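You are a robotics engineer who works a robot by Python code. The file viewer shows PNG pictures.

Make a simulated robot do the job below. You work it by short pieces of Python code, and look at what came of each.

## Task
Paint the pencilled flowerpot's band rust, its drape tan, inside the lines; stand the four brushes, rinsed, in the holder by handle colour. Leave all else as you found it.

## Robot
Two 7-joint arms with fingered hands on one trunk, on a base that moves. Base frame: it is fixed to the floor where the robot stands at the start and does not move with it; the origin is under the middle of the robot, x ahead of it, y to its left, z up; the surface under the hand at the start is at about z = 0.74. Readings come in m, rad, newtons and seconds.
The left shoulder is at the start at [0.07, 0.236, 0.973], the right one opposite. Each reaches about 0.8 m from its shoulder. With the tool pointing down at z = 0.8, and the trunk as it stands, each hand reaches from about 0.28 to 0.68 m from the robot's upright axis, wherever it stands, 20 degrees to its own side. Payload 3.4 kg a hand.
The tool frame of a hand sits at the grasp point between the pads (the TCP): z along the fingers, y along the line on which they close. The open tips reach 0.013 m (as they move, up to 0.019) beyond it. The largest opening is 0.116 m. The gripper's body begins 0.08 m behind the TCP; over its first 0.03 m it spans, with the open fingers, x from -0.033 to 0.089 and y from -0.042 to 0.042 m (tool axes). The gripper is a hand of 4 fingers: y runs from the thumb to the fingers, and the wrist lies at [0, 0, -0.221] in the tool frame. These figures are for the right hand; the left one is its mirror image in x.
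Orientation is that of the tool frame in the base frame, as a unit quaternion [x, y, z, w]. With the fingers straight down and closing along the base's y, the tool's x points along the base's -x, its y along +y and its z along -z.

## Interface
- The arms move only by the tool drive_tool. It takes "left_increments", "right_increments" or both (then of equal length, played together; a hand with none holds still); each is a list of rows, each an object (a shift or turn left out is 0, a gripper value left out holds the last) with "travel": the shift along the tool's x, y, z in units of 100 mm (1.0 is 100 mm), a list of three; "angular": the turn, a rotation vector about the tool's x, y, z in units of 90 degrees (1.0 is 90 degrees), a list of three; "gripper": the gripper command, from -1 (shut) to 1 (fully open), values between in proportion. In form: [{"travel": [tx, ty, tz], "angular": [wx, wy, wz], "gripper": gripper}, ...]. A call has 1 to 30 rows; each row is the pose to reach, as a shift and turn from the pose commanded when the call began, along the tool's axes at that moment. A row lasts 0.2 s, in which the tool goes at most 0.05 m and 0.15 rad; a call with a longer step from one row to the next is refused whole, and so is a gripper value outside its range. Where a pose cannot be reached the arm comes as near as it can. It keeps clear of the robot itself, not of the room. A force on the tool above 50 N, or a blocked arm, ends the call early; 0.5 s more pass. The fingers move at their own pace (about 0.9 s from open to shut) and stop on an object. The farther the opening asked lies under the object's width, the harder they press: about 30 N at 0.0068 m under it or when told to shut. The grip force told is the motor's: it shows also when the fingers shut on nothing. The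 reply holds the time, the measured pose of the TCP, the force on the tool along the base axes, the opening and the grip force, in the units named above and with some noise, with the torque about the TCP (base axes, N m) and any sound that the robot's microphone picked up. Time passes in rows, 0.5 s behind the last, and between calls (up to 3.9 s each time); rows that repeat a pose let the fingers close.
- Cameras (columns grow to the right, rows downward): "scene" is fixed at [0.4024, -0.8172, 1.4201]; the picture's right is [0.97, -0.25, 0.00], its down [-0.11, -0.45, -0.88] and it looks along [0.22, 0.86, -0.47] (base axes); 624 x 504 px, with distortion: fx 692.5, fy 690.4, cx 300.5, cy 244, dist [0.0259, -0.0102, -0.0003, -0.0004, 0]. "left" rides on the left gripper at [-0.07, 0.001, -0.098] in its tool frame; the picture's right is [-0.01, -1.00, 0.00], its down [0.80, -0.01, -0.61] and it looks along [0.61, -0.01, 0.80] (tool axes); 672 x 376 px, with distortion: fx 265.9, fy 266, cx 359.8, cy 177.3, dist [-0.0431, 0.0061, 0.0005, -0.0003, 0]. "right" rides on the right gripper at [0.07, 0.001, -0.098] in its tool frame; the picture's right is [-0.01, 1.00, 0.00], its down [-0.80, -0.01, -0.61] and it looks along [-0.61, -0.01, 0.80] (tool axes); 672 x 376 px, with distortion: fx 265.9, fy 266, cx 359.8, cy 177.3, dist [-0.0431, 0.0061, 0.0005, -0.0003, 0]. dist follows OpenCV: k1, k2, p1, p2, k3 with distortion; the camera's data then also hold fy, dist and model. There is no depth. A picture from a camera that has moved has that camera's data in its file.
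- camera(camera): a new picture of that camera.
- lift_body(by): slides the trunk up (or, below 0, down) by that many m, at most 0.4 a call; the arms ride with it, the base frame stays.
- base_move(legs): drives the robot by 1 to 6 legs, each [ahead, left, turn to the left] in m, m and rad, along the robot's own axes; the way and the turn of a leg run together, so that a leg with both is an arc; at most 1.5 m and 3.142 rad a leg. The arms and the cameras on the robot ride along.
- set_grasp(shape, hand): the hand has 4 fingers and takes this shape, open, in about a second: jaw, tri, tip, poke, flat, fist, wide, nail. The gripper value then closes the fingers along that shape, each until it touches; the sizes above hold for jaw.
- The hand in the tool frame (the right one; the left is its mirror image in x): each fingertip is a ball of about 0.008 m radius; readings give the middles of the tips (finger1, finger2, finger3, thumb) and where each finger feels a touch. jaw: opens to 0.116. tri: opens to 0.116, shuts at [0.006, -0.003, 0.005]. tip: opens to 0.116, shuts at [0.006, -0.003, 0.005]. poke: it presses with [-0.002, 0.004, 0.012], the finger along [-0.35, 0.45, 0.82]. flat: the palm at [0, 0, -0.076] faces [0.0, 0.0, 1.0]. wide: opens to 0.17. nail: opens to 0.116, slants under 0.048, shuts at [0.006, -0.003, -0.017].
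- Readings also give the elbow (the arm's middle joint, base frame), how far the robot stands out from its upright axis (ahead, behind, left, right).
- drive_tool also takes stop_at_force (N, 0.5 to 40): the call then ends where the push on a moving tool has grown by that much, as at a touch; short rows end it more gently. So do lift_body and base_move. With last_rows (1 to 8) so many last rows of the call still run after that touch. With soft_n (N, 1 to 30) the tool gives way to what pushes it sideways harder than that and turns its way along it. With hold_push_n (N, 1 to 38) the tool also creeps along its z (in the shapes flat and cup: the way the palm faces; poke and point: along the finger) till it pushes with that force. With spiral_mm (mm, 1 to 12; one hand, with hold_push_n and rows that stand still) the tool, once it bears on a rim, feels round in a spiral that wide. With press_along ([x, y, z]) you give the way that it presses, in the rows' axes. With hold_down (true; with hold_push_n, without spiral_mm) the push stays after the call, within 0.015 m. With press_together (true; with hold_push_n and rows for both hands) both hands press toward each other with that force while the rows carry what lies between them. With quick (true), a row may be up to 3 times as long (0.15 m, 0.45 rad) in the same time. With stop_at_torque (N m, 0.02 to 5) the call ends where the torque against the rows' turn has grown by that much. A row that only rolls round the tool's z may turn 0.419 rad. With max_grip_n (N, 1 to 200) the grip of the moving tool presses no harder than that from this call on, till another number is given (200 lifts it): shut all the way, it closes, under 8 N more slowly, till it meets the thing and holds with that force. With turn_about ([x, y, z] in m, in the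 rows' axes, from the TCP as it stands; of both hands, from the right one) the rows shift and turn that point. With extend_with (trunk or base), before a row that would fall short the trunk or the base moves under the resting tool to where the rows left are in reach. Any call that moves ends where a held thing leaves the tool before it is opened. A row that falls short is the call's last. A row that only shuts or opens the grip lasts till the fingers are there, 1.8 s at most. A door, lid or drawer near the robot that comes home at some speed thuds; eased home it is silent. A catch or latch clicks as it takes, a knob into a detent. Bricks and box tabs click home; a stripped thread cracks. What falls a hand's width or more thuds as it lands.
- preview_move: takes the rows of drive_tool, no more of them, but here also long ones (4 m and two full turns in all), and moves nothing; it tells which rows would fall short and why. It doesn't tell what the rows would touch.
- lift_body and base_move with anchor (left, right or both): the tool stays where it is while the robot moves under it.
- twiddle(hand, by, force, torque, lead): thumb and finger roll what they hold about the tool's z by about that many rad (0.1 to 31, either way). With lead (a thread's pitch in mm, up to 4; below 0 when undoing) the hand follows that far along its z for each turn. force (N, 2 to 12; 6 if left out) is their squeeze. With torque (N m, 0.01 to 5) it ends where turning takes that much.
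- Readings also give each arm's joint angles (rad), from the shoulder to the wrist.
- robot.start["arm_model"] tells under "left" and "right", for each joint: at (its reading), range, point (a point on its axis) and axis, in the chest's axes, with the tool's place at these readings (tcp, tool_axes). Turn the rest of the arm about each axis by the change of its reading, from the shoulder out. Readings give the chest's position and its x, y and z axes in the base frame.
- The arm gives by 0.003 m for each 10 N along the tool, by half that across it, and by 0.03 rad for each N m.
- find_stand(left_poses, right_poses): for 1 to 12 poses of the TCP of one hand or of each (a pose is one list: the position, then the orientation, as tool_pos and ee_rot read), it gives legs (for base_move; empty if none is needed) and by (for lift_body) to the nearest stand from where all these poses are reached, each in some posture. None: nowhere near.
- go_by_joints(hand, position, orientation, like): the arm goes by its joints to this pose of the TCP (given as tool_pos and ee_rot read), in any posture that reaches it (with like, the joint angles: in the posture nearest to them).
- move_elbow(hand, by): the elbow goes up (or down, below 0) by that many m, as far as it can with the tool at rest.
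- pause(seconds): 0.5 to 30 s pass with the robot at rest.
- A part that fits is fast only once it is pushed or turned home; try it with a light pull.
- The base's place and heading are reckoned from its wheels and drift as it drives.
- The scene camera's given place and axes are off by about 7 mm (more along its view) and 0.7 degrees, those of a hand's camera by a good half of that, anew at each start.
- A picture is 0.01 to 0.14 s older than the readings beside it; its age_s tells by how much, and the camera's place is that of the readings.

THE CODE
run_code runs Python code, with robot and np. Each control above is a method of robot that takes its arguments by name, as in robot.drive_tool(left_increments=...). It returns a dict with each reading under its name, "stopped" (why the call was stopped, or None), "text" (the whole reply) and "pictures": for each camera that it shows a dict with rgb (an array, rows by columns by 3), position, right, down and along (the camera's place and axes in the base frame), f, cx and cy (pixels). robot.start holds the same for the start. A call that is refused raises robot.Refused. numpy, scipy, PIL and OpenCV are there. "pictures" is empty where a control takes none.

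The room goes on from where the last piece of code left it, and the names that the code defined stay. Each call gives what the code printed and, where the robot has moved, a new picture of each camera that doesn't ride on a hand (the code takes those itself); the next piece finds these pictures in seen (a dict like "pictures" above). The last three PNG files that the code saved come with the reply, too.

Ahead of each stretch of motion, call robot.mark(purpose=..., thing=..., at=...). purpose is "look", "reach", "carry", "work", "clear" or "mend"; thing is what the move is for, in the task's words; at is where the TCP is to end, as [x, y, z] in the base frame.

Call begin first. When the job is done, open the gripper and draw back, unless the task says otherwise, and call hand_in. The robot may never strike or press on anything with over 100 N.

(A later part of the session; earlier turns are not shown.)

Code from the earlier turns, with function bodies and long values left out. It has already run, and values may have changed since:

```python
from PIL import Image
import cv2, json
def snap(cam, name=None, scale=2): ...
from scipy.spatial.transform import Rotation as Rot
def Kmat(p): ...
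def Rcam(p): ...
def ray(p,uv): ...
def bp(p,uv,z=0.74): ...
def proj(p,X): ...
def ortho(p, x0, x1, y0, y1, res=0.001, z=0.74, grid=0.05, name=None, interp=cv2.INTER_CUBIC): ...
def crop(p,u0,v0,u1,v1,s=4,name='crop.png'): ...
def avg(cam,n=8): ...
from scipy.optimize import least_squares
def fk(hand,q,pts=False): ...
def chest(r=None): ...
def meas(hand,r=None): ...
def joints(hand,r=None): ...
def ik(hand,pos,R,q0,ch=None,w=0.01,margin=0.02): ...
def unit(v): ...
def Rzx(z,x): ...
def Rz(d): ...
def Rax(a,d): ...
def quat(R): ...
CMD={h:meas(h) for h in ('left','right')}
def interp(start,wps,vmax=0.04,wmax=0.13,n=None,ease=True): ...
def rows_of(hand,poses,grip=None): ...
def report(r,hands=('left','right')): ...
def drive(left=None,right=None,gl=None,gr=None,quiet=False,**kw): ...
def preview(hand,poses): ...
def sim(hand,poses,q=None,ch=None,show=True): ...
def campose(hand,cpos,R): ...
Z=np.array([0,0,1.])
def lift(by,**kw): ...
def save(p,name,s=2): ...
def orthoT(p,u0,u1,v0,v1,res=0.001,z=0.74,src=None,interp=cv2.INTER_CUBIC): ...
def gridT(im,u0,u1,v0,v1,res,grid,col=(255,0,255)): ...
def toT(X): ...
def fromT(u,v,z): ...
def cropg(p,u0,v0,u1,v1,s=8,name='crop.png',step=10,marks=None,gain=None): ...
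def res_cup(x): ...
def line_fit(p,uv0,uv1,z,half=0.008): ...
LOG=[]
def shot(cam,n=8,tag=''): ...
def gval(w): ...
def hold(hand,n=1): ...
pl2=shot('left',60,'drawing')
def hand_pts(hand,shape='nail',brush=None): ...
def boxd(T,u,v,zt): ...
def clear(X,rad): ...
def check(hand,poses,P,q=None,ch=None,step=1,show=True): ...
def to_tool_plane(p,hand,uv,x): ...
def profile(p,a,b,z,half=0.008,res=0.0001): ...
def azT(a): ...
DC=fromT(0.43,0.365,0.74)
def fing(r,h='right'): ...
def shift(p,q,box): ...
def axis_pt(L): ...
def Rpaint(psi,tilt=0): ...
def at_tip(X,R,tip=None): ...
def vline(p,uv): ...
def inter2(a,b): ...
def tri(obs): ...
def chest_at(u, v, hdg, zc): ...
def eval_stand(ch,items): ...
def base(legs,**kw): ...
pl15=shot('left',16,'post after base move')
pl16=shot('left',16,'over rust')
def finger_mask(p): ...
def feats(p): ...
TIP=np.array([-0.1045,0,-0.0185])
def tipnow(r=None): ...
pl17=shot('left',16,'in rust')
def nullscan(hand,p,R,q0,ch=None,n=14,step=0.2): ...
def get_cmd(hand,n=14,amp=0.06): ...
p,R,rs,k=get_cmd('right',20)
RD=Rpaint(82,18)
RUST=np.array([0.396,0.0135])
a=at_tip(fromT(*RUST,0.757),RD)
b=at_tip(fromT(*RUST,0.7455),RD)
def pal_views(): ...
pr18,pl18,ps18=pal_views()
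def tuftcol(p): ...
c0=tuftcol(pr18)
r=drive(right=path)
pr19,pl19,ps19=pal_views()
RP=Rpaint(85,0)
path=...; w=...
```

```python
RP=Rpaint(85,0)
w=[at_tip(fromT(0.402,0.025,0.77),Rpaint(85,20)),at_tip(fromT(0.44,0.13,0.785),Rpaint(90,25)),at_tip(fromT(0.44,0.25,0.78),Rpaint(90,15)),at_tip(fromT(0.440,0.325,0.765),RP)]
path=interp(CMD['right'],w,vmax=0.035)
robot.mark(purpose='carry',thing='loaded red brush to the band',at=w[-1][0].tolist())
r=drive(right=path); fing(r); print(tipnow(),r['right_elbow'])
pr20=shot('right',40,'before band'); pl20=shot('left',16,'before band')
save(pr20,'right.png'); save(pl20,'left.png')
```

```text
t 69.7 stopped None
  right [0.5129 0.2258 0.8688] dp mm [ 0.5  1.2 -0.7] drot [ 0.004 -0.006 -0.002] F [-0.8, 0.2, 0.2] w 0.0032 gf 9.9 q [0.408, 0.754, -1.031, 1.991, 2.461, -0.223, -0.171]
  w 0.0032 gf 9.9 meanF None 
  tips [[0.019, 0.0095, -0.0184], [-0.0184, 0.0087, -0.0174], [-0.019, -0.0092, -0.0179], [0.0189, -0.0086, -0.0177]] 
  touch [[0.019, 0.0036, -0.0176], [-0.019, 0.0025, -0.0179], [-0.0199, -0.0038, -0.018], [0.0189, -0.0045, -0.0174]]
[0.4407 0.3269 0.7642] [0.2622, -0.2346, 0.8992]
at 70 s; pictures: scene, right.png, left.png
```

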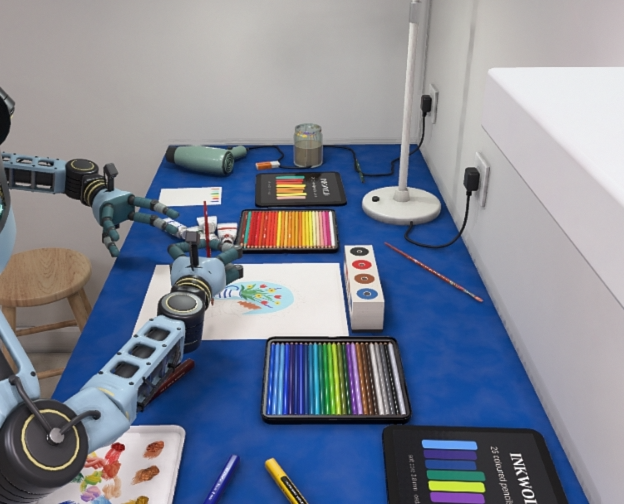

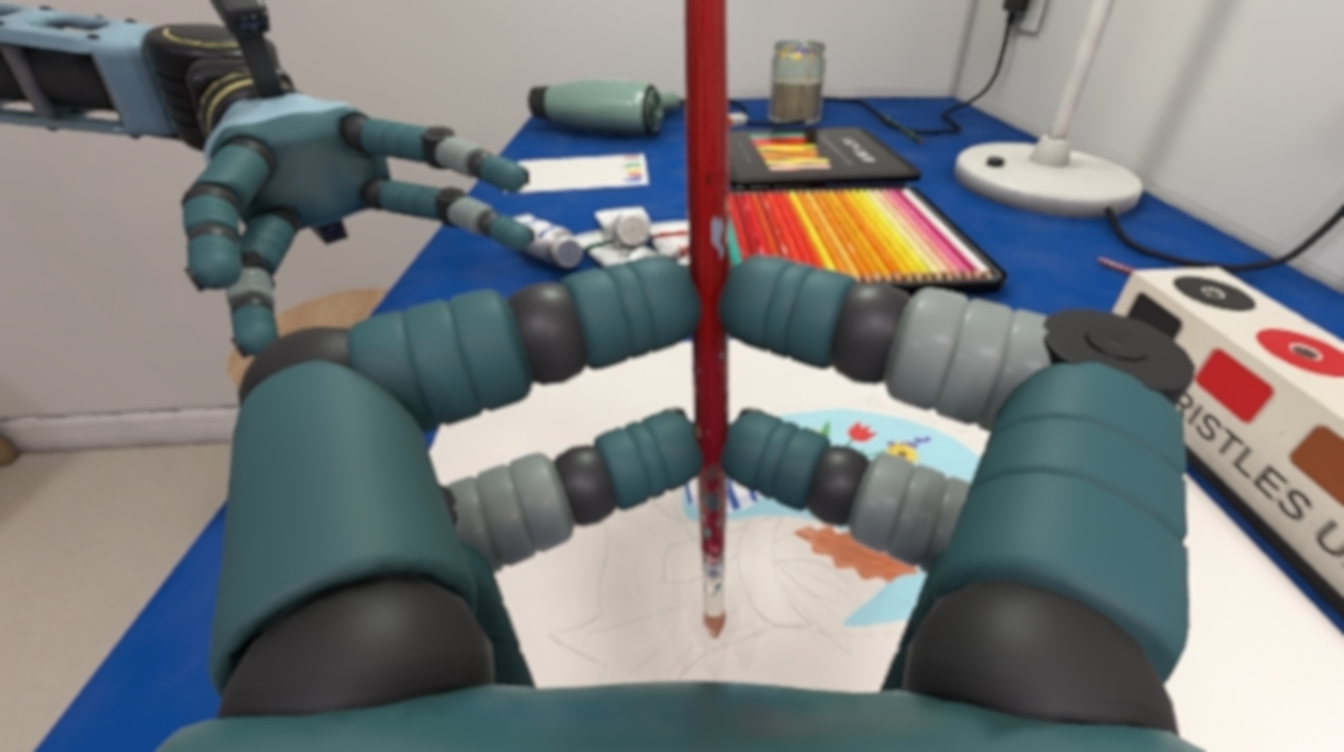

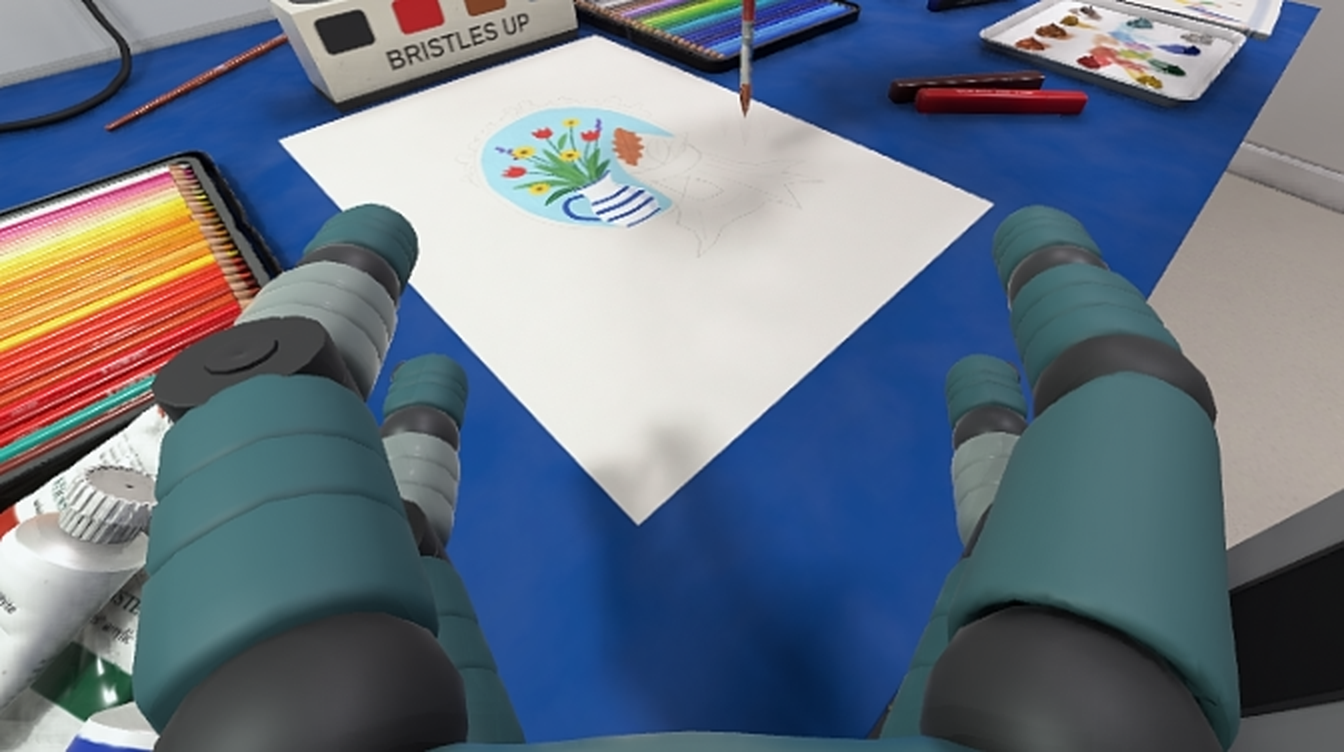

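```python
for p in (pl15,pl16,pl17,pl18,pl19,pl20): print(p['position'],p['along'],p['read']['left_tool_pos'])
for p in [q for q in LOG if q['cam']=='right']:
    tp,tR=meas('right',p['read']); print(p['tag'][:12].ljust(12),tR.T@(p['position']-tp),Rot.from_matrix(tR.T@Rcam(p)@(meas('right',pr20['read'])[1].T@Rcam(pr20)).T).as_rotvec())
box=(0.36,0.62,0.26,0.50); res=0.0002
Image.fromarray(gridT(orthoT(pl2,*box,res=res),*box,res,0.02)).save('c1.png')
```

```text
[0.3688 0.4783 0.9119] [ 0.3272 -0.5607 -0.7606] [0.409, 0.408, 0.8245]
[0.3682 0.477  0.912 ] [ 0.327  -0.5591 -0.7619] [0.4079, 0.4068, 0.8236]
[0.3682 0.477  0.912 ] [ 0.327  -0.5591 -0.762 ] [0.4079, 0.4067, 0.8236]
[0.3684 0.477  0.9119] [ 0.3268 -0.5591 -0.762 ] [0.4081, 0.4067, 0.8235]
[0.3685 0.477  0.9119] [ 0.3267 -0.5591 -0.762 ] [0.4082, 0.4067, 0.8235]
[0.3679 0.4779 0.9111] [ 0.3265 -0.5614 -0.7604] [0.4086, 0.409, 0.8245]
hover red    [ 0.0711  0.     -0.0974] [ 0.0022  0.0032 -0.0023]
low red      [ 0.0718 -0.0001 -0.0975] [0.0023 0.0063 0.0007]
shut red     [ 0.0691  0.0006 -0.0966] [ 0.0011  0.0015 -0.0011]
lift red     [ 0.0714  0.0003 -0.0961] [0.0014 0.0041 0.0003]
handover red [ 0.0682 -0.0001 -0.0972] [ 0.0018  0.0007 -0.0004]
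hover red 2  [ 0.0696  0.0007 -0.0971] [ 0.0028  0.0003 -0.001 ]
shut red 2   [ 0.0707  0.0005 -0.0965] [ 0.0013  0.0012 -0.0006]
shut red 3   [ 0.0706  0.0005 -0.0966] [ 0.0016  0.0026 -0.0005]
lift a       [ 0.0697  0.0012 -0.0973] [ 0.0021  0.0014 -0.0004]
lift b       [ 0.0698  0.0011 -0.0973] [ 0.0021  0.0016 -0.0004]
lift b       [ 0.0698  0.0011 -0.0973] [ 0.0021  0.0016 -0.0004]
lift c       [ 0.0698  0.001  -0.0972] [ 0.0013  0.0002 -0.0002]
rest         [ 0.0703 -0.0004 -0.0966] [ 0.0032  0.0033 -0.0028]
rest open    [ 0.0704  0.0004 -0.0976] [ 0.0033  0.0011 -0.0003]
regrip open  [ 0.0684  0.0014 -0.0963] [ 0.0014  0.0007 -0.0027]
regrip shut  [ 0.0682  0.0014 -0.0964] [ 0.0016  0.0016 -0.0023]
regrip shut  [ 0.0682  0.0014 -0.0964] [ 0.0016  0.0016 -0.0023]
regrip lifte [ 0.0697 -0.001  -0.0963] [ 0.0012  0.0011 -0.0013]
after base   [ 0.0698  0.0001 -0.0945] [ 0.0026  0.0023 -0.0009]
over rust    [ 0.0692  0.0015 -0.0992] [ 0.0037  0.0031 -0.0037]
in rust      [ 0.0689  0.0014 -0.0978] [-0.0001  0.0022 -0.0007]
             [ 0.0697  0.0005 -0.096 ] [ 0.0013  0.003  -0.0019]
             [ 0.0672  0.0003 -0.097 ] [ 0.0007  0.0021 -0.0023]
before band  [ 0.0692  0.0014 -0.0988] [ 0.  0. -0.]
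at 70 s; pictures: c1.png
```

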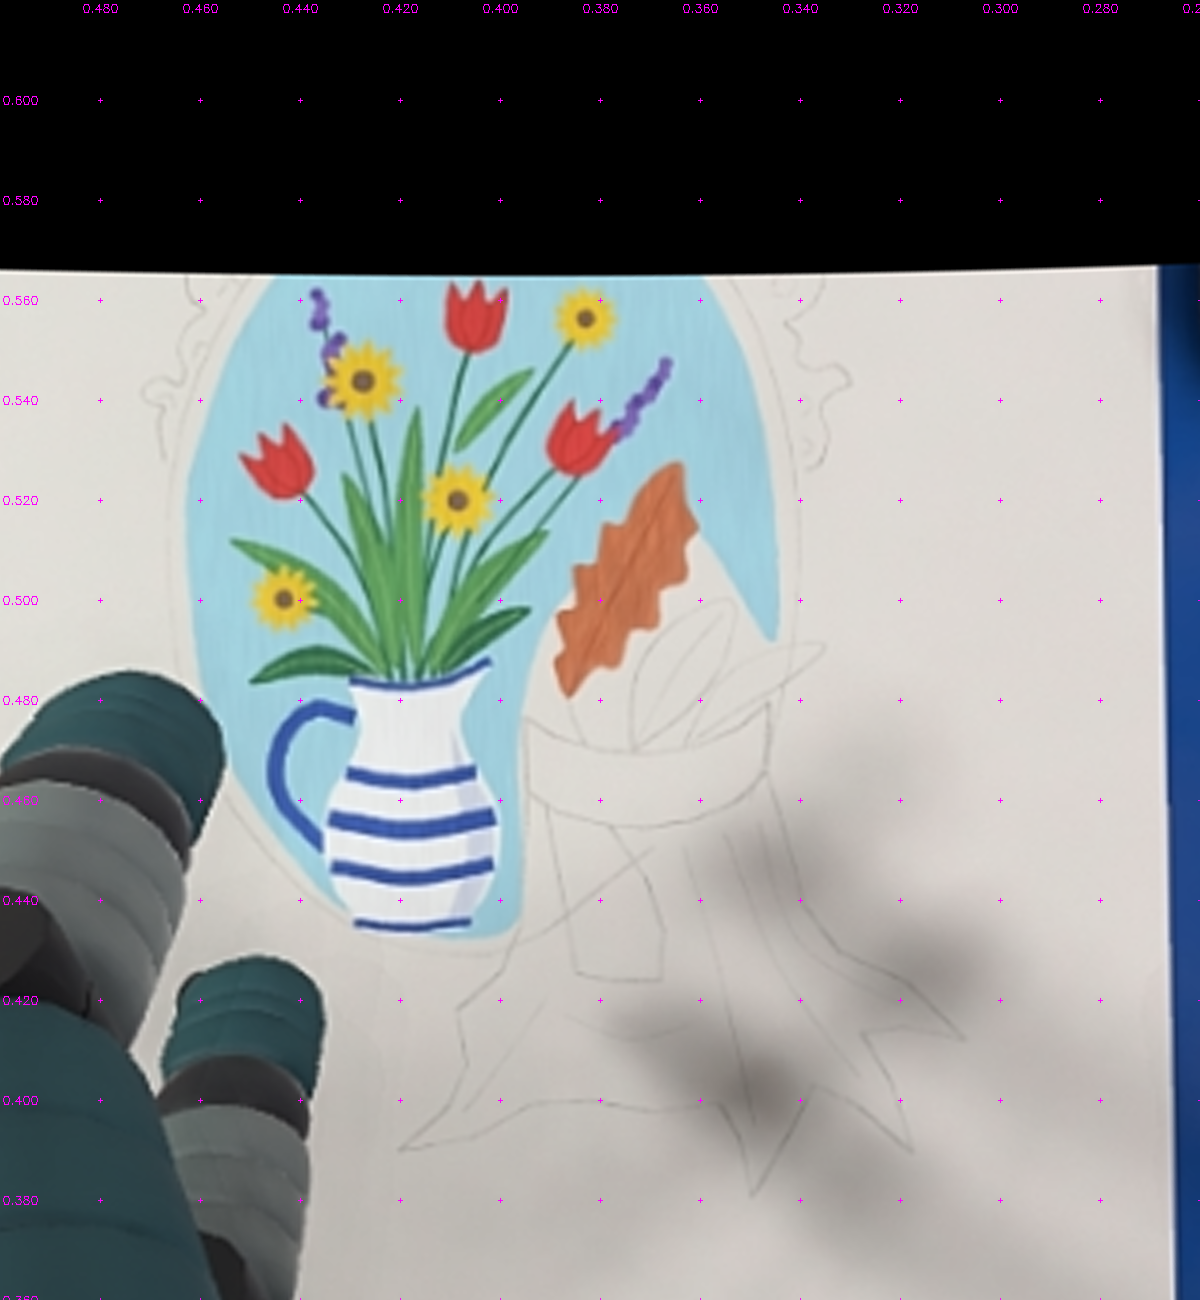

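```python
from scipy.ndimage import gaussian_filter
LUM=np.array([0.299,0.587,0.114],np.float32)
RB=(0.36,0.562,0.285,0.475); RR=0.00025
def T2px(T,box=RB,res=RR): T=np.array(T); return np.stack([(box[3]-T[...,1])/res,(box[1]-T[...,0])/res],-1)
REF=orthoT(pl2,*RB,res=RR,src=np.ascontiguousarray(pl2['rgbf']))
REFY=(REF@LUM).astype(np.float32)
REFOK=np.full(REFY.shape,255,np.uint8)
cv2.fillPoly(REFOK,[T2px([(0.49,0.48),(0.49,0.462),(0.472,0.451),(0.432,0.458),(0.43,0.44),(0.415,0.431),(0.35,0.435),(0.35,0.48)]).astype(np.int32)],0)
# outlines (u,v), snapped to the pencil lines
BAND0=[(0.4765,0.3952),(0.4735,0.390),(0.4712,0.384),(0.4697,0.377),(0.4694,0.372),(0.4700,0.365),(0.4720,0.358),(0.4750,0.351),(0.4795,0.3462),(0.4660,0.3468),(0.4600,0.3528),(0.4562,0.361),(0.4547,0.371),(0.4550,0.378),(0.4565,0.385),(0.4585,0.391),(0.4615,0.3946)]
DRAPE0=[(0.4660,0.3467),(0.453,0.3432),(0.440,0.3398),(0.430,0.3325),(0.4235,0.3185),(0.412,0.3068),(0.4148,0.319),(0.4135,0.3277),(0.402,0.3212),(0.3893,0.3175),(0.399,0.329),(0.403,0.3373),(0.392,0.343),(0.3805,0.3496),(0.3925,0.3521),(0.3993,0.3562),(0.3977,0.3695),(0.3998,0.3815),(0.3992,0.3935),(0.3925,0.406),(0.390,0.4203),(0.399,0.410),(0.4075,0.4065),(0.418,0.4090),(0.4253,0.400),(0.435,0.3963),(0.448,0.3956),(0.4615,0.3946),
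        (0.4587,0.3911),(0.440,0.3873),(0.4254,0.3850),(0.4240,0.3765),(0.4241,0.3676),(0.434,0.3671),(0.4445,0.3708),(0.455,0.378),(0.4547,0.371),(0.4562,0.361),(0.4600,0.3528)]
BAND=np.array(BAND0); DRAPE=np.array(DRAPE0)
DB=(0.37,0.49,0.30,0.43); DR=0.0001
def overlay(im,box=DB,res=DR,polys=None,col=(0,200,255),dots=None,th=1):
    im=np.ascontiguousarray(im if im.ndim==3 else np.dstack([im]*3)).copy()
    for P_ in (polys if polys is not None else [BAND,DRAPE]):
        cv2.polylines(im,[(T2px(P_,box,res)*16).astype(np.int32)],True,col,th,cv2.LINE_AA,4)
    if dots is not None:
        for d in np.atleast_2d(dots): cv2.circle(im,tuple(int(round(x)) for x in T2px(d[:2],box,res)),3,(0,255,0),-1)
    return im
g=pl2['rgbf']@LUM; bg=cv2.GaussianBlur(cv2.morphologyEx(g,cv2.MORPH_CLOSE,np.ones((5,5))),(0,0),1)
LINES=np.clip((orthoT(pl2,*DB,res=DR,src=(g/bg).astype(np.float32))-0.86)/0.15*255,0,255).astype(np.uint8)
Image.fromarray(overlay(LINES,col=(255,0,0))).save('c1.png')

def moved(p,x,c=None):
    q=dict(p); R=Rot.from_rotvec(x[3:6]).as_matrix(); c=DC if c is None else c
    q['position']=c+R@(p['position']-c)+x[:3]
    for k in ('right','down','along'): q[k]=R@p[k]
    return q
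RMASK=np.zeros((376,672),np.uint8)
cv2.fillPoly(RMASK,[np.array(a) for a in ([(232,292),(262,287),(300,263),(330,248),(346,244),(347,324),(367,324),(367,244),(385,248),(415,264),(450,286),(472,292),(452,310),(440,338),(272,338),(255,305)],)],255)
cv2.fillPoly(RMASK,[np.array([(346,244),(367,244),(367,324),(347,324)])],0)
cv2.fillPoly(RMASK,[np.array(a) for a in ([(226,218),(290,194),(340,182),(340,200),(298,214),(272,222),(224,238)],[(372,182),(430,195),(486,219),(482,236),(440,222),(412,212),(372,199)])],255)
def register(p,mask,blur,excl=None,x0=None,verbose=True):
    Y=np.log((p['rgbf']@LUM).astype(np.float32)+5)
    ok=REFOK.copy()
    if excl is not None:
        e=np.zeros_like(ok)
        for P_ in excl: cv2.fillPoly(e,[T2px(P_).astype(np.int32)],255)
        ok[cv2.dilate(e,np.ones((21,21),np.uint8))>0]=0
    ys,xs=np.nonzero(mask); u0,u1,v0,v1=xs.min(),xs.max()+1,ys.min(),ys.max()+1
    Y=Y[v0:v1,u0:u1]; mk=mask[v0:v1,u0:u1]>0; H,W=Y.shape; ss=2
    gu,gv=np.meshgrid(u0+(np.arange(W*ss)+.5)/ss-.5,v0+(np.arange(H*ss)+.5)/ss-.5)
    nrm=cv2.undistortPoints(np.stack([gu,gv],-1).reshape(-1,1,2),Kmat(p),np.array(p['dist'])).reshape(-1,2); nrm=np.c_[nrm,np.ones(len(nrm))]
    def warp(x):
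        q=moved(p,x); d=nrm@Rcam(q).T; X=q['position']+d*((0.74-q['position'][2])/d[:,2])[:,None]
        return T2px(toT(X)[:,:2]).reshape(H*ss,W*ss,2).astype(np.float32)
    def render(x):
        w=warp(x); a=cv2.resize(cv2.remap(REFY,w[...,0],w[...,1],cv2.INTER_LINEAR,borderMode=cv2.BORDER_REPLICATE),(W,H),interpolation=cv2.INTER_AREA)
        return np.log((gaussian_filter(a,blur) if blur else a)+5)
    x=np.zeros(6) if x0 is None else np.array(x0)
    for s1,s2 in ((3,9),(1.5,5),(0.6,3)) if x0 is None else ((1.5,5),(0.6,3)):
        w=warp(x); m=(mk&(cv2.resize(cv2.remap(ok,w[...,0],w[...,1],cv2.INTER_NEAREST),(W,H),interpolation=cv2.INTER_AREA)==255)).astype(np.float32)
        def band(a): return (gaussian_filter(a*m,s1)/(gaussian_filter(m,s1)+1e-6)-gaussian_filter(a*m,s2)/(gaussian_filter(m,s2)+1e-6))[m>0]
        b=band(Y); wt=1/np.sqrt(gaussian_filter((np.pad(np.zeros((1,1)),0)+0)+0,1).item()+0.02**2+np.abs(b)*0+0)
        def f(z):
            a=band(render(z*1e-3)); k=(a@b)/(a@a)
            return np.r_[(k*a-b)/0.02,z[3:]/7*1.0,z[:3]/10]
        s=least_squares(f,x*1e3,diff_step=None,jac=lambda z:np.stack([(f(z+np.eye(6)[i]*0.1)-f(z-np.eye(6)[i]*0.1))/0.2 for i in range(6)],1),loss='soft_l1',max_nfev=12); x=s.x*1e-3
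    a=band(render(x))
    if verbose: print('reg',np.round(x*1000,2),'ncc',round(float(np.corrcoef(a,b)[0,1]),3),'n',len(b))
    q=moved(p,x); q['x']=x; return q
LMASK=np.zeros((376,672),np.uint8); LMASK[45:135,235:420]=255
qr=register(pr20,RMASK,1.1); ql=register(pl15,LMASK,0)
o1=overlay(np.clip((orthoT(qr,*DB,res=DR*1.6,src=np.ascontiguousarray(qr['rgbf']))-170)*4,0,255).astype(np.uint8),res=DR*1.6)
o2=overlay(np.clip((orthoT(ql,*DB,res=DR*1.6,src=np.ascontiguousarray(ql['rgbf']))-170)*4,0,255).astype(np.uint8),res=DR*1.6)
Image.fromarray(np.hstack([o1,o2])).save('c2.png')
```

```text
reg [ 4.62  5.48  3.56 -0.65 -7.84 10.87] ncc 0.568 n 14776
reg [-5.01  9.58  0.17  2.34 -0.22 -1.66] ncc 0.974 n 11578
at 70 s; pictures: c1.png, c2.png
```

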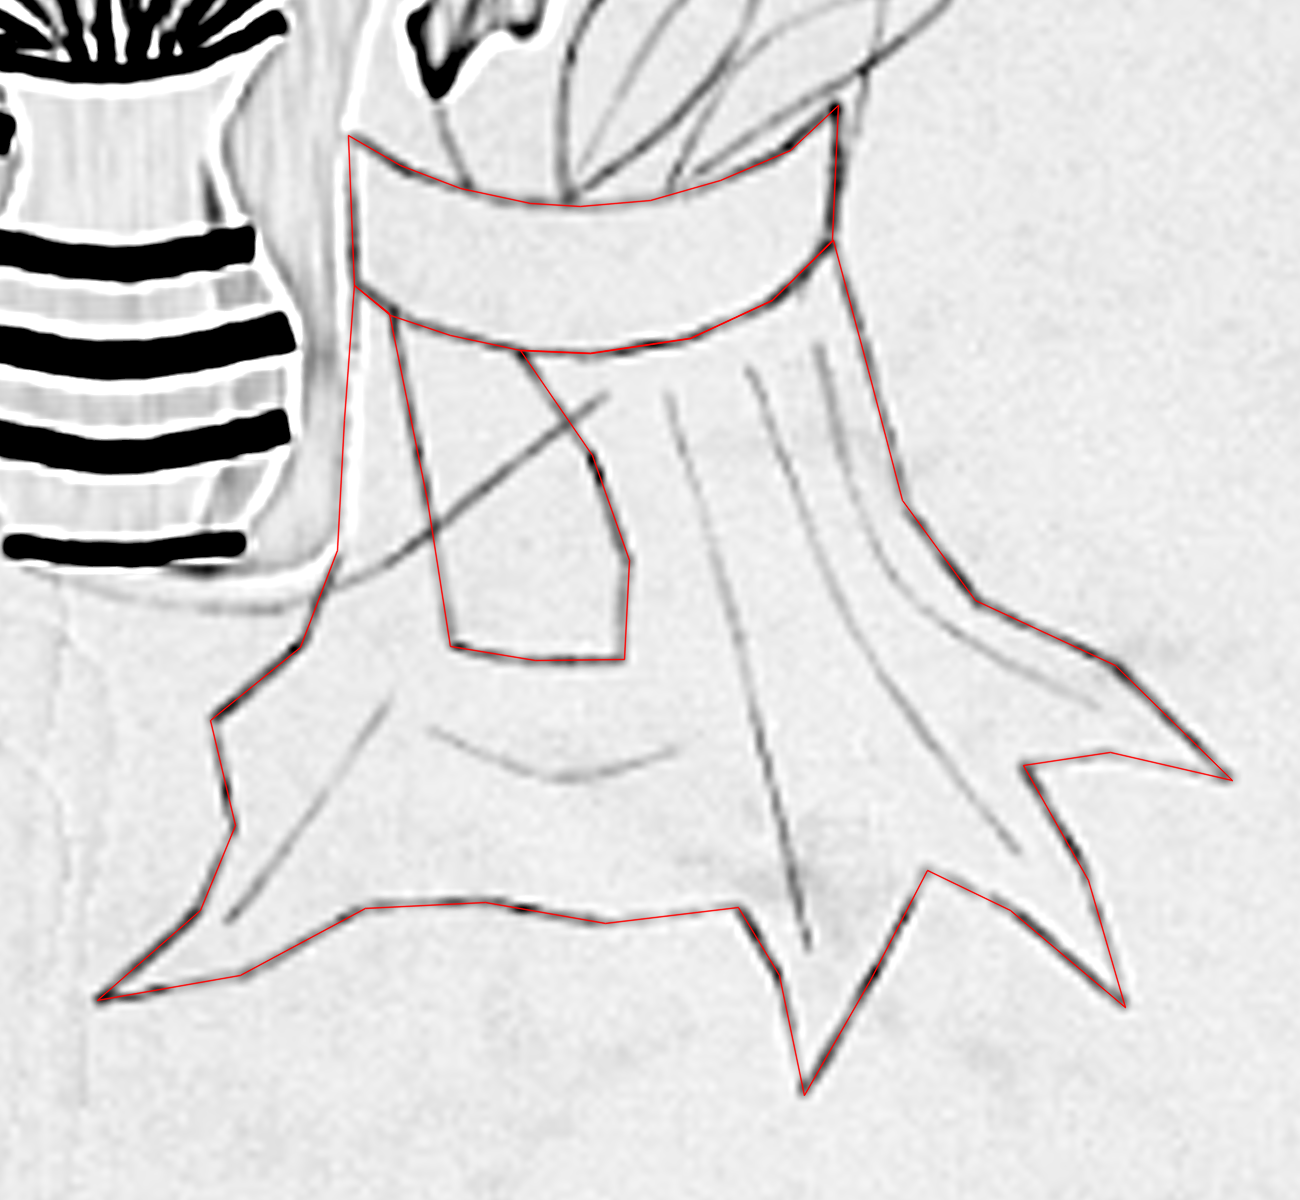

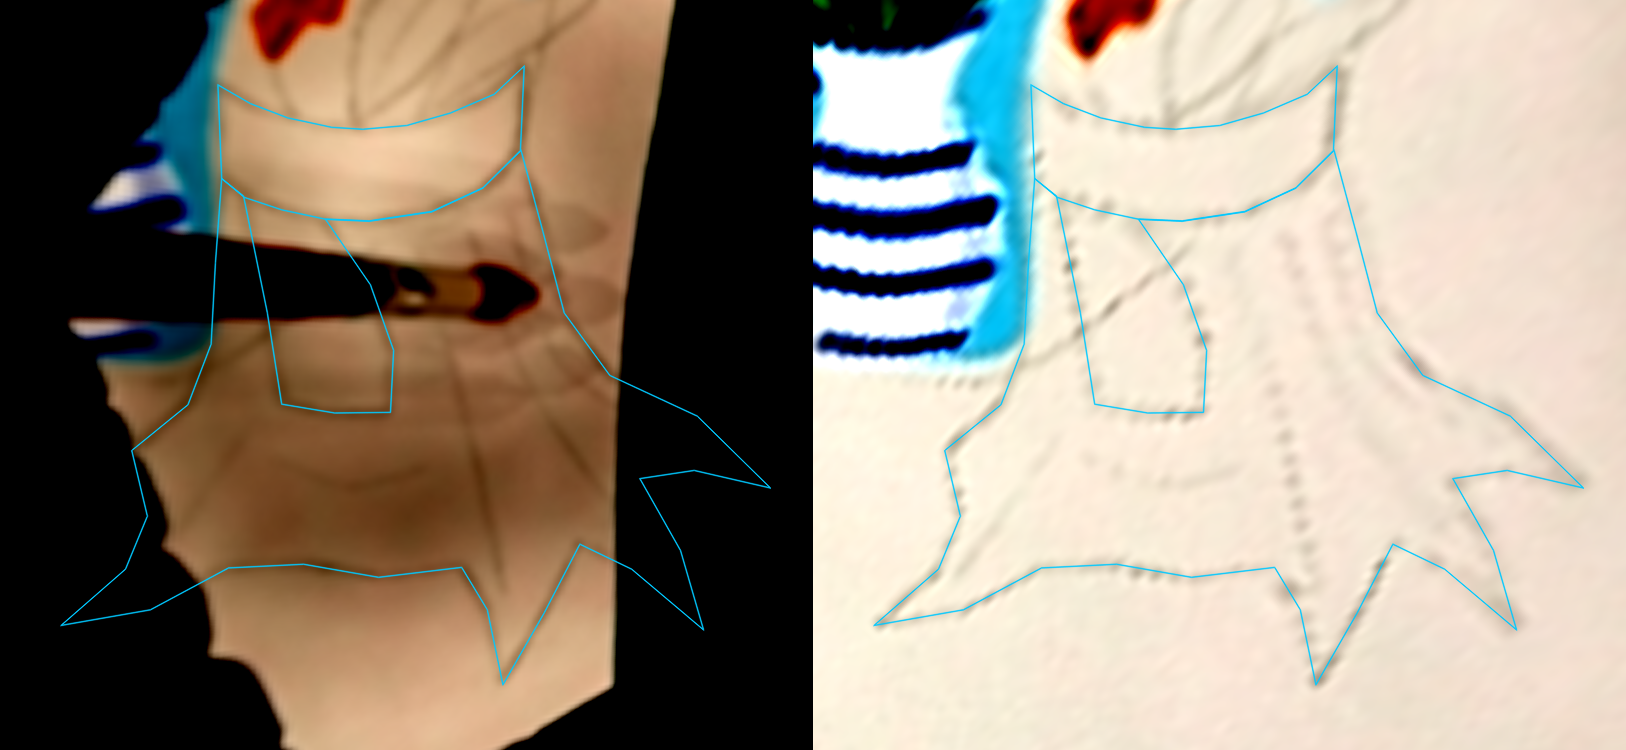

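```python
RMASK=np.zeros((376,672),np.uint8)
cv2.fillPoly(RMASK,[np.array([(256,286),(286,274),(292,264),(312,257),(334,247),(345,244),(347,326),(367,326),(368,244),(380,248),(402,258),(424,266),(430,279),(456,290),(455,302),(447,322),(443,338),(272,338),(268,322)])],255)
cv2.fillPoly(RMASK,[np.array([(292,198),(330,186),(343,184),(343,199),(330,201),(296,217),(276,219),(250,223),(232,236),(226,222),(262,207)]),np.array([(370,184),(400,189),(432,198),(455,208),(486,219),(480,234),(440,222),(415,217),(385,201),(370,199)])],255)
im=pr20['rgb'].copy(); im[RMASK==0]//=2
Image.fromarray(cv2.resize(im[170:350,210:500],None,fx=4,fy=4,interpolation=cv2.INTER_CUBIC)).save('c1.png')
RMASK2=RMASK.copy(); RMASK2[:240]=0
qr=register(pr20,RMASK2,1.1); qr_b=register(pr20,RMASK,1.1)
def lmask(p,tipT,top=0.06):
    m=LMASK.copy(); a=proj(p,fromT(*tipT)-Z*0.004); b=proj(p,fromT(*tipT)+Z*0.12)
    cv2.line(m,tuple(int(v) for v in a),tuple(int(v) for v in b),0,16); return m
ql=register(pl20,lmask(pl20,tipnow()),0,x0=ql['x'])
cropg(pl20,358,35,388,75,20,'c2.png',step=5); cropg(pr20,340,295,375,340,20,'c3.png',step=5,gain=(100,230))
```

```text
reg [ 4.65  5.51  3.51  3.33 -7.74 11.66] ncc 0.856 n 13043
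reg [ 4.64  5.51  3.58  0.01 -6.9  10.91] ncc 0.895 n 14413
reg [-3.81 10.61  0.65  2.11  0.69 -0.76] ncc 0.972 n 11183
at 70 s; pictures: c1.png, c2.png, c3.png
```

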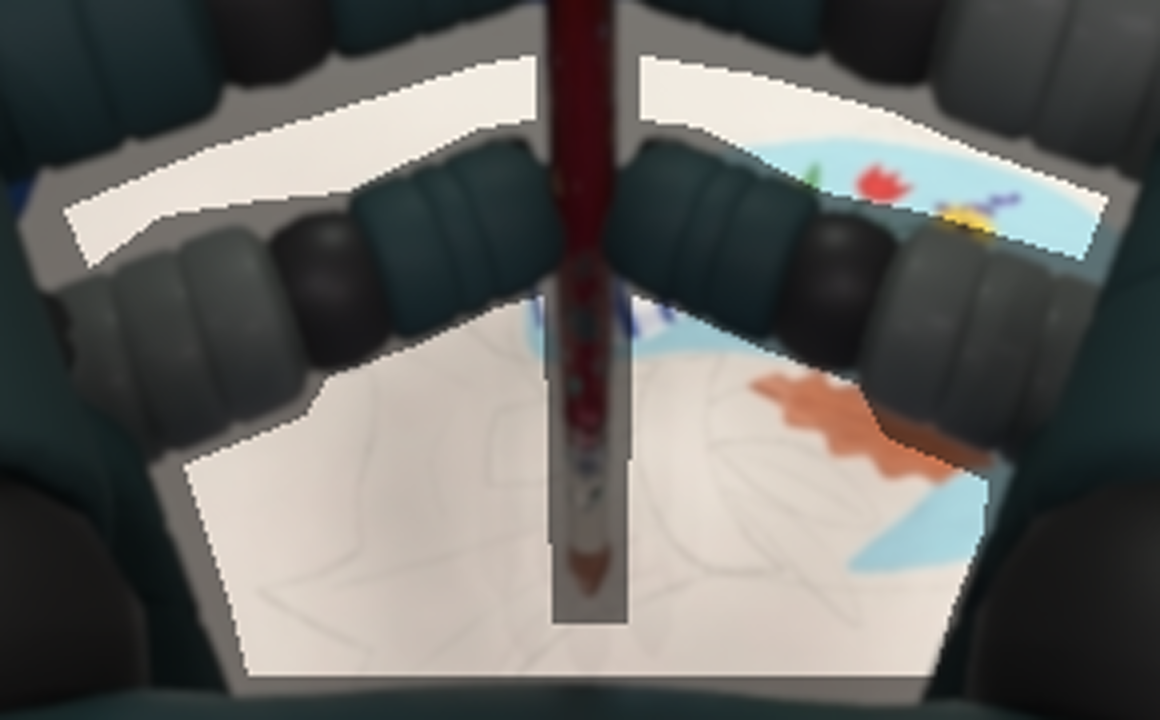

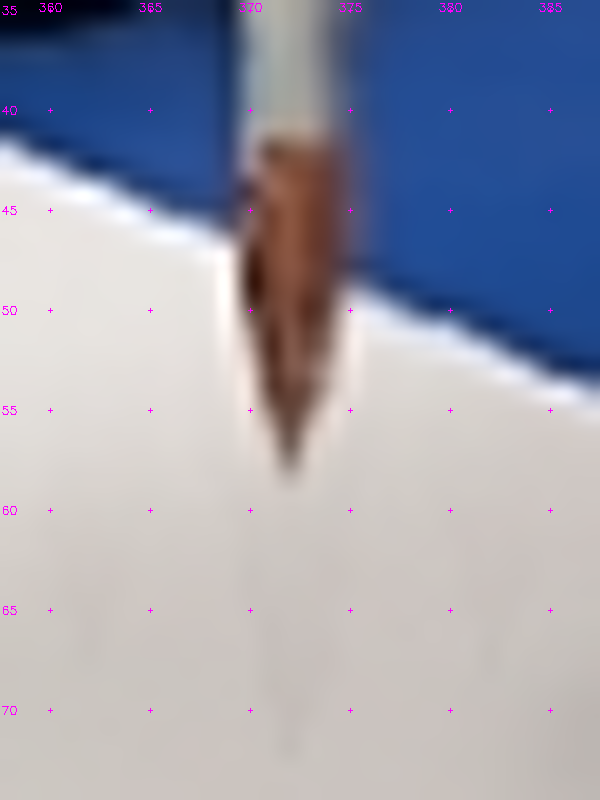

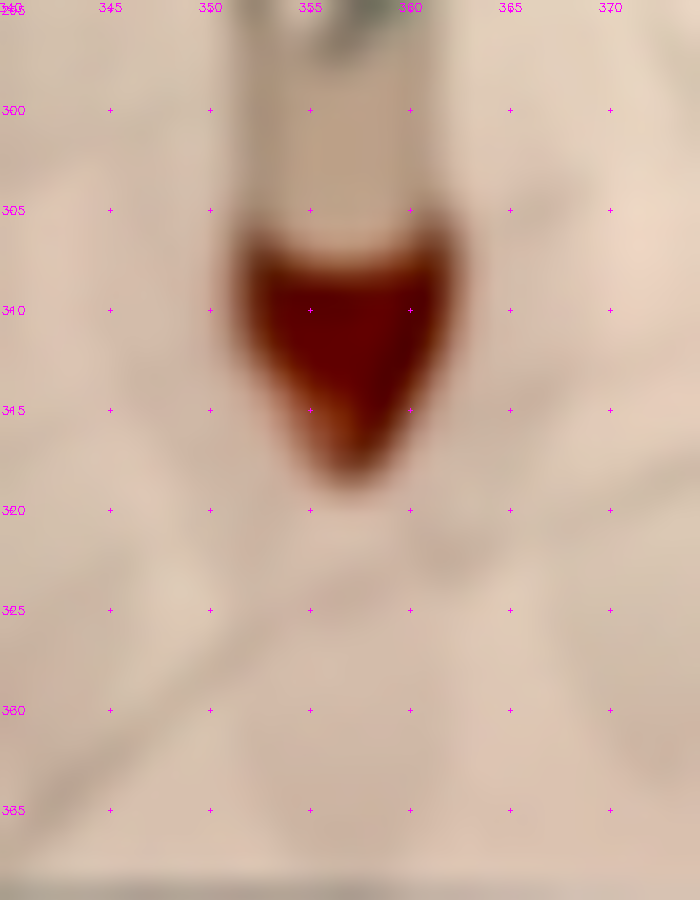

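```python
RTIP=(357.0,318.6)
X,e=tri([(ql,(372.0,58.7)),(qr_b,RTIP)]); print(toT(X),e)
def cmdtip(): p,R=CMD['right']; return toT(p+R@TIP)
OFF=toT(X)-cmdtip(); print('cmd',cmdtip(),'read',tipnow(),'OFF',OFF)
def tip_left(p,guess):
    # apex of the dark tuft below the guess, sub-pixel
    g=p['rgbf']@LUM; u0,v0=guess; rows=np.arange(int(v0)-9,int(v0)+7); cols=np.arange(int(u0)-7,int(u0)+9)
    a=g[np.ix_(rows,cols)]; bgv=np.percentile(a,75,axis=1,keepdims=True); d=np.clip(1-a/bgv-0.08,0,1); w=d.sum(1)
    uc=(d*cols).sum(1)/(w+1e-6); return rows,np.round(w,2),np.round(uc,1)
print(tip_left(pl20,(372,58.7)))
def pose_D(T,R=None): return at_tip(fromT(*(np.array(T)-OFF)),RP if R is None else R)
tgt=pose_D((0.4622,0.372,0.745))
robot.mark(purpose='work',thing="paint the flowerpot's band rust",at=tgt[0].tolist())
r=drive(right=interp(CMD['right'],[pose_D((0.4622,0.370,0.754)),tgt],vmax=0.016)); print(tipnow())
pr21=shot('right',30,'over band'); pl21=shot('left',20,'over band')
qr=register(pr21,RMASK,1.1,x0=qr_b['x']); ql=register(pl21,lmask(pl21,(0.4622,0.372,0.745)),0,x0=ql['x'])
g=proj(ql,fromT(0.4622,0.372,0.745)); print(g,tip_left(pl21,g))
cropg(pl21,int(g[0])-20,int(g[1])-25,int(g[0])+20,int(g[1])+15,20,'c2.png',step=5,marks=g); cropg(pr21,325,285,390,340,14,'c3.png',step=5,gain=(100,230),marks=proj(qr,fromT(0.4622,0.372,0.745)))
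```

```text
[0.4418 0.3325 0.7653] [array([-0.2, -0.1]), array([-0.4,  0.3])]
cmd [0.44  0.325 0.765] read [0.4407 0.3269 0.7642] OFF [0.0018 0.0075 0.0003]
(array([49, 50, 51, 52, 53, 54, 55, 56, 57, 58, 59, 60, 61, 62, 63, 64]), array([6.21, 4.57, 2.54, 2.14, 1.66, 1.72, 1.26, 0.75, 0.4 , 0.16, 0.  , 0.  , 0.  , 0.  , 0.  , 0.  ], dtype=float32), array([375. , 374.7, 372.4, 372.1, 372.1, 372.1, 372. , 372. , 372. , 372. ,   0. ,   0. ,   0. ,   0. ,   0. ,   0. ]))
t 72.1 stopped None
  right [0.542  0.2585 0.8481] dp mm [ 0.2  0.6 -1.1] drot [ 0.     0.    -0.002] F [0.3, -0.2, -0.4] w 0.0032 gf 10.0 q [0.473, 0.588, -1.066, 1.798, 2.424, -0.253, -0.168]
[0.4604 0.3651 0.7436]
reg [ 6.88  5.85  2.86 -6.5  -6.73 12.3 ] ncc 0.972 n 13624
reg [-3.8  10.61  0.65  1.62  0.55 -0.74] ncc 0.968 n 10581
[336.4986  79.8238] (array([70, 71, 72, 73, 74, 75, 76, 77, 78, 79, 80, 81, 82, 83, 84, 85]), array([3.05, 2.62, 2.61, 2.73, 2.22, 1.88, 1.65, 1.1 , 0.78, 0.29, 0.06, 0.03, 0.04, 0.02, 0.07, 0.  ], dtype=float32), array([334.7, 334.8, 334.8, 334.8, 335.1, 335.2, 335.2, 335.4, 335.5, 335.9, 341.4, 338.2, 336.2, 344. , 344. ,   0. ]))
at 72 s; pictures: scene, c2.png, c3.png
```

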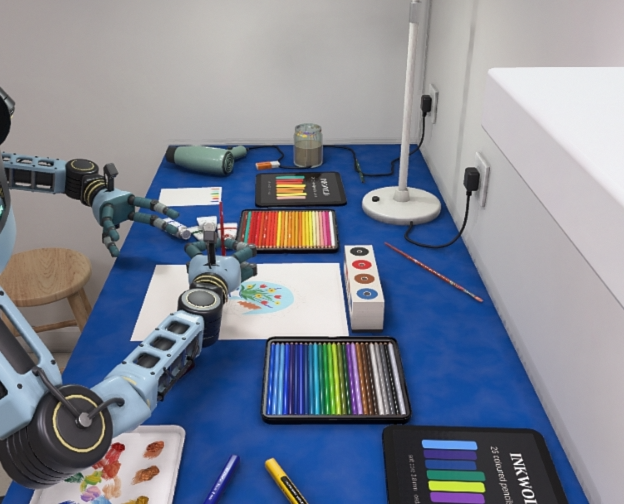

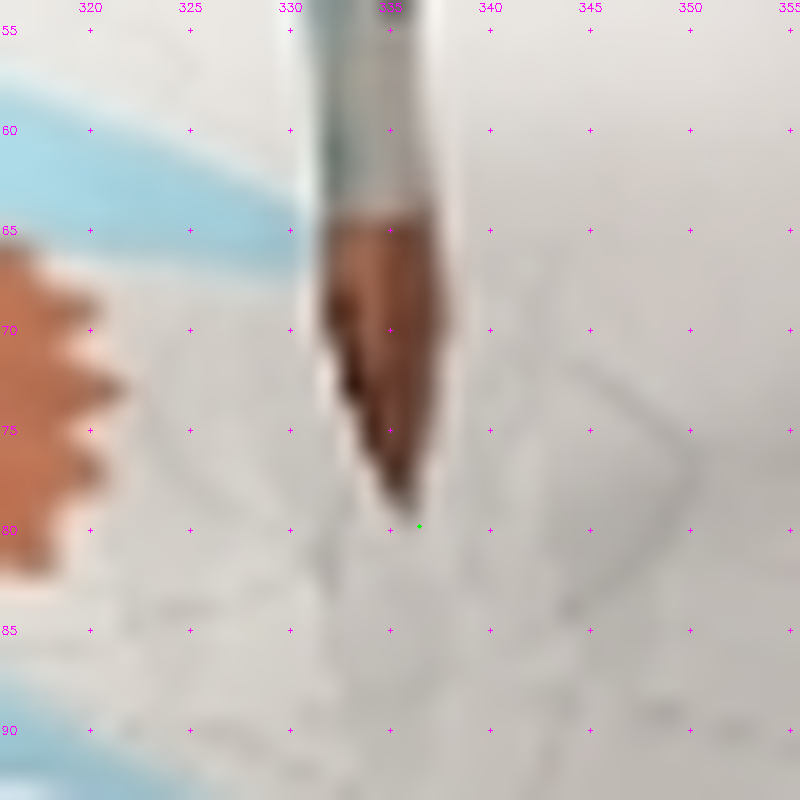

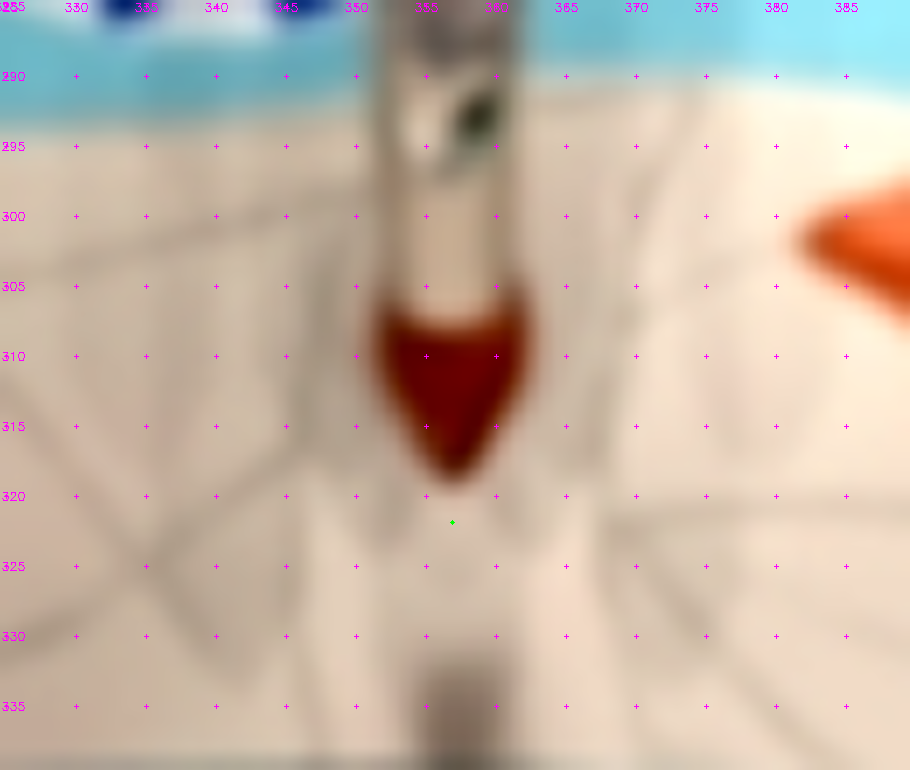

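```python
X,e=tri([(ql,(335.7,79.6)),(qr,RTIP)]); print(toT(X),e,'cmd',cmdtip(),'off',toT(X)-cmdtip())
CAL=[(cmdtip(),toT(X))]
OFF=toT(X)-cmdtip()
r=drive(right=[pose_D((0.4622,0.372,0.742)),pose_D((0.4622,0.372,0.7385))]+[pose_D((0.4622,0.372,0.7385))]*2); fing(r); print(tipnow())
def paper_views(T,name='c1.png',n=16):
    global qr,ql
    pr_=shot('right',n); pl_=shot('left',n)
    g=proj(moved(pl_,ql['x']),fromT(*T))
    a=cropg(pl_,int(g[0])-20,int(g[1])-25,int(g[0])+20,int(g[1])+15,18,name,step=5); b=cropg(pr_,333,292,381,340,15,name,step=5,gain=(60,230))
    Image.fromarray(np.hstack([a,b])).save(name); return pr_,pl_
pr22,pl22=paper_views((0.4622,0.372,0.74))
```

```text
[0.4623 0.3735 0.7459] [array([-0.2, -0.1]), array([-0.3,  0.3])] cmd [0.4604 0.3645 0.7447] off [0.0019 0.0089 0.0013]
t 73.0 stopped None
  right [0.542  0.2568 0.8431] dp mm [0.6 0.3 1.4] drot [ 0.002 -0.002 -0.002] F [-0.4, -0.1, 2.5] w 0.0032 gf 9.6 q [0.447, 0.579, -1.047, 1.784, 2.423, -0.274, -0.188]
  w 0.0032 gf 9.6 meanF [0.53, 0.02, 1.77] 
  tips [[0.019, 0.0095, -0.0184], [-0.0184, 0.0087, -0.0174], [-0.019, -0.0092, -0.0179], [0.0189, -0.0086, -0.0177]] 
  touch [[0.0188, 0.0028, -0.0177], [-0.0194, 0.0046, -0.0175], [-0.0189, -0.0044, -0.0181], [0.0192, -0.003, -0.0174]]
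[0.461  0.3637 0.7386]
at 73 s; pictures: scene, c1.png
```

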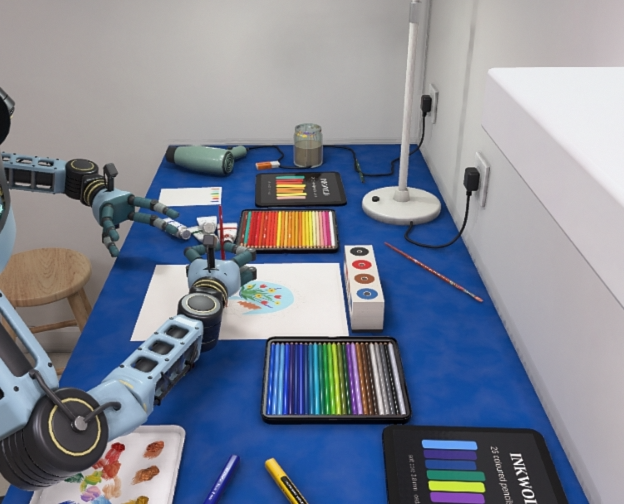

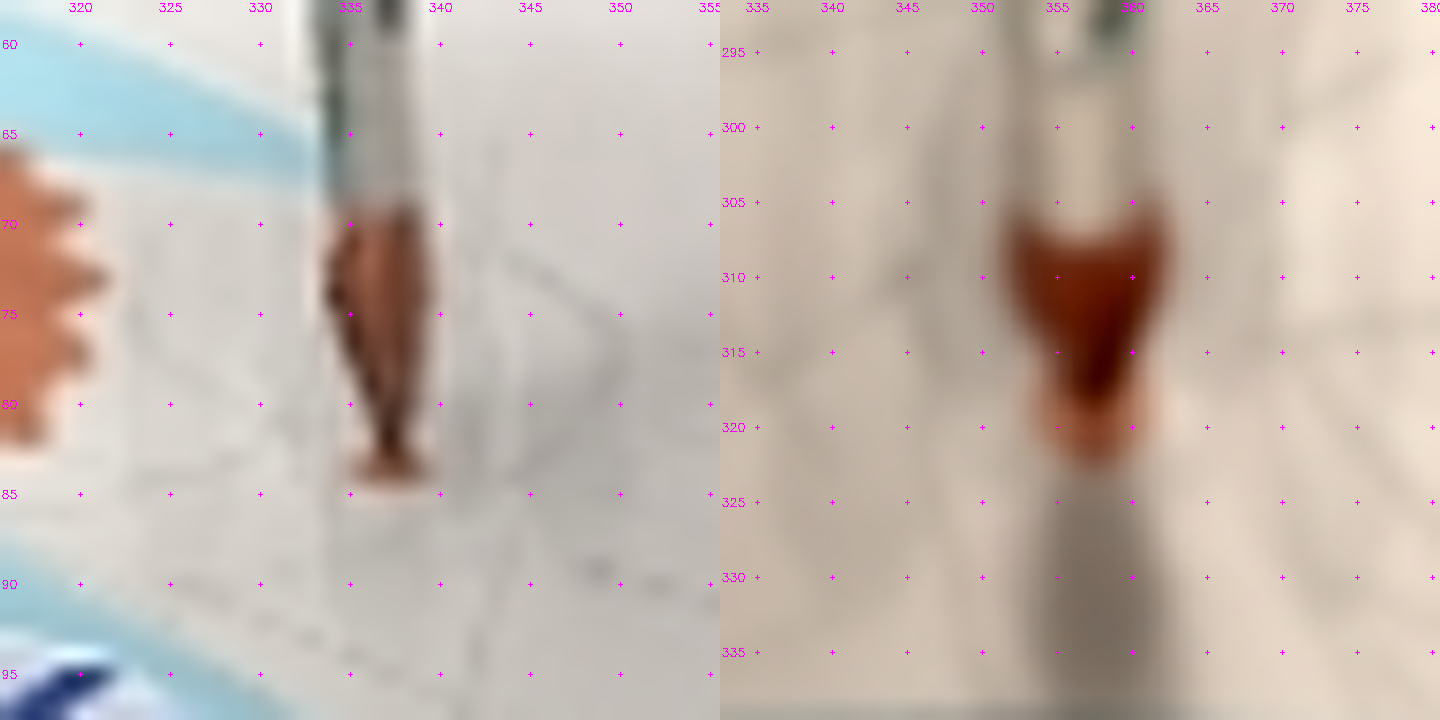

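```python
r=drive(right=[pose_D((0.4622,0.372,0.7395))]*3,gr=-1,max_grip_n=18); fing(r)
r=drive(right=[pose_D((0.4622+0.0001*k*k/2,0.372+0.002*k,0.7395)) for k in range(1,6)]+[pose_D((0.46345,0.382,0.7395))]*3); fing(r); print(r['right_moment'])
pr23,pl23=paper_views((0.4622,0.378,0.74))
```

```text
t 73.8 stopped None
  right [0.5425 0.2564 0.8431] dp mm [ 1.1 -0.1  0.4] drot [ 0.    -0.003  0.   ] F [0.1, -1.6, 2.3] w 0.0032 gf 18.1 q [0.449, 0.581, -1.047, 1.784, 2.423, -0.274, -0.185]
  w 0.0032 gf 18.1 meanF [0.05, -0.09, 2.38] 
  tips [[0.0186, 0.0087, -0.0184], [-0.0194, 0.0071, -0.0197], [-0.019, -0.0093, -0.0189], [0.0187, -0.0093, -0.0188]] 
  touch [[0.0191, 0.0033, -0.0191], [-0.0185, 0.0031, -0.02], [-0.0192, -0.0037, -0.0194], [0.0187, -0.0041, -0.0194]]
t 75.6 stopped None
  right [0.5446 0.2649 0.8438] dp mm [-0.5 -1.   1.1] drot [ 0.001 -0.001 -0.002] F [0.2, 0.8, -0.1] w 0.0032 gf 17.9 q [0.469, 0.55, -1.063, 1.758, 2.412, -0.264, -0.176]
  w 0.0032 gf 17.9 meanF [-0.08, 0.04, 0.32] 
  tips [[0.0186, 0.0087, -0.0184], [-0.0194, 0.0071, -0.0197], [-0.019, -0.0093, -0.0189], [0.0187, -0.0093, -0.0188]] 
  touch [[0.0187, 0.003, -0.0186], [-0.0189, 0.0023, -0.0181], [-0.0188, -0.0041, -0.0192], [0.0192, -0.0037, -0.0185]]
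[-0.01, -0.02, -0.03]
at 76 s; pictures: scene, c1.png
```

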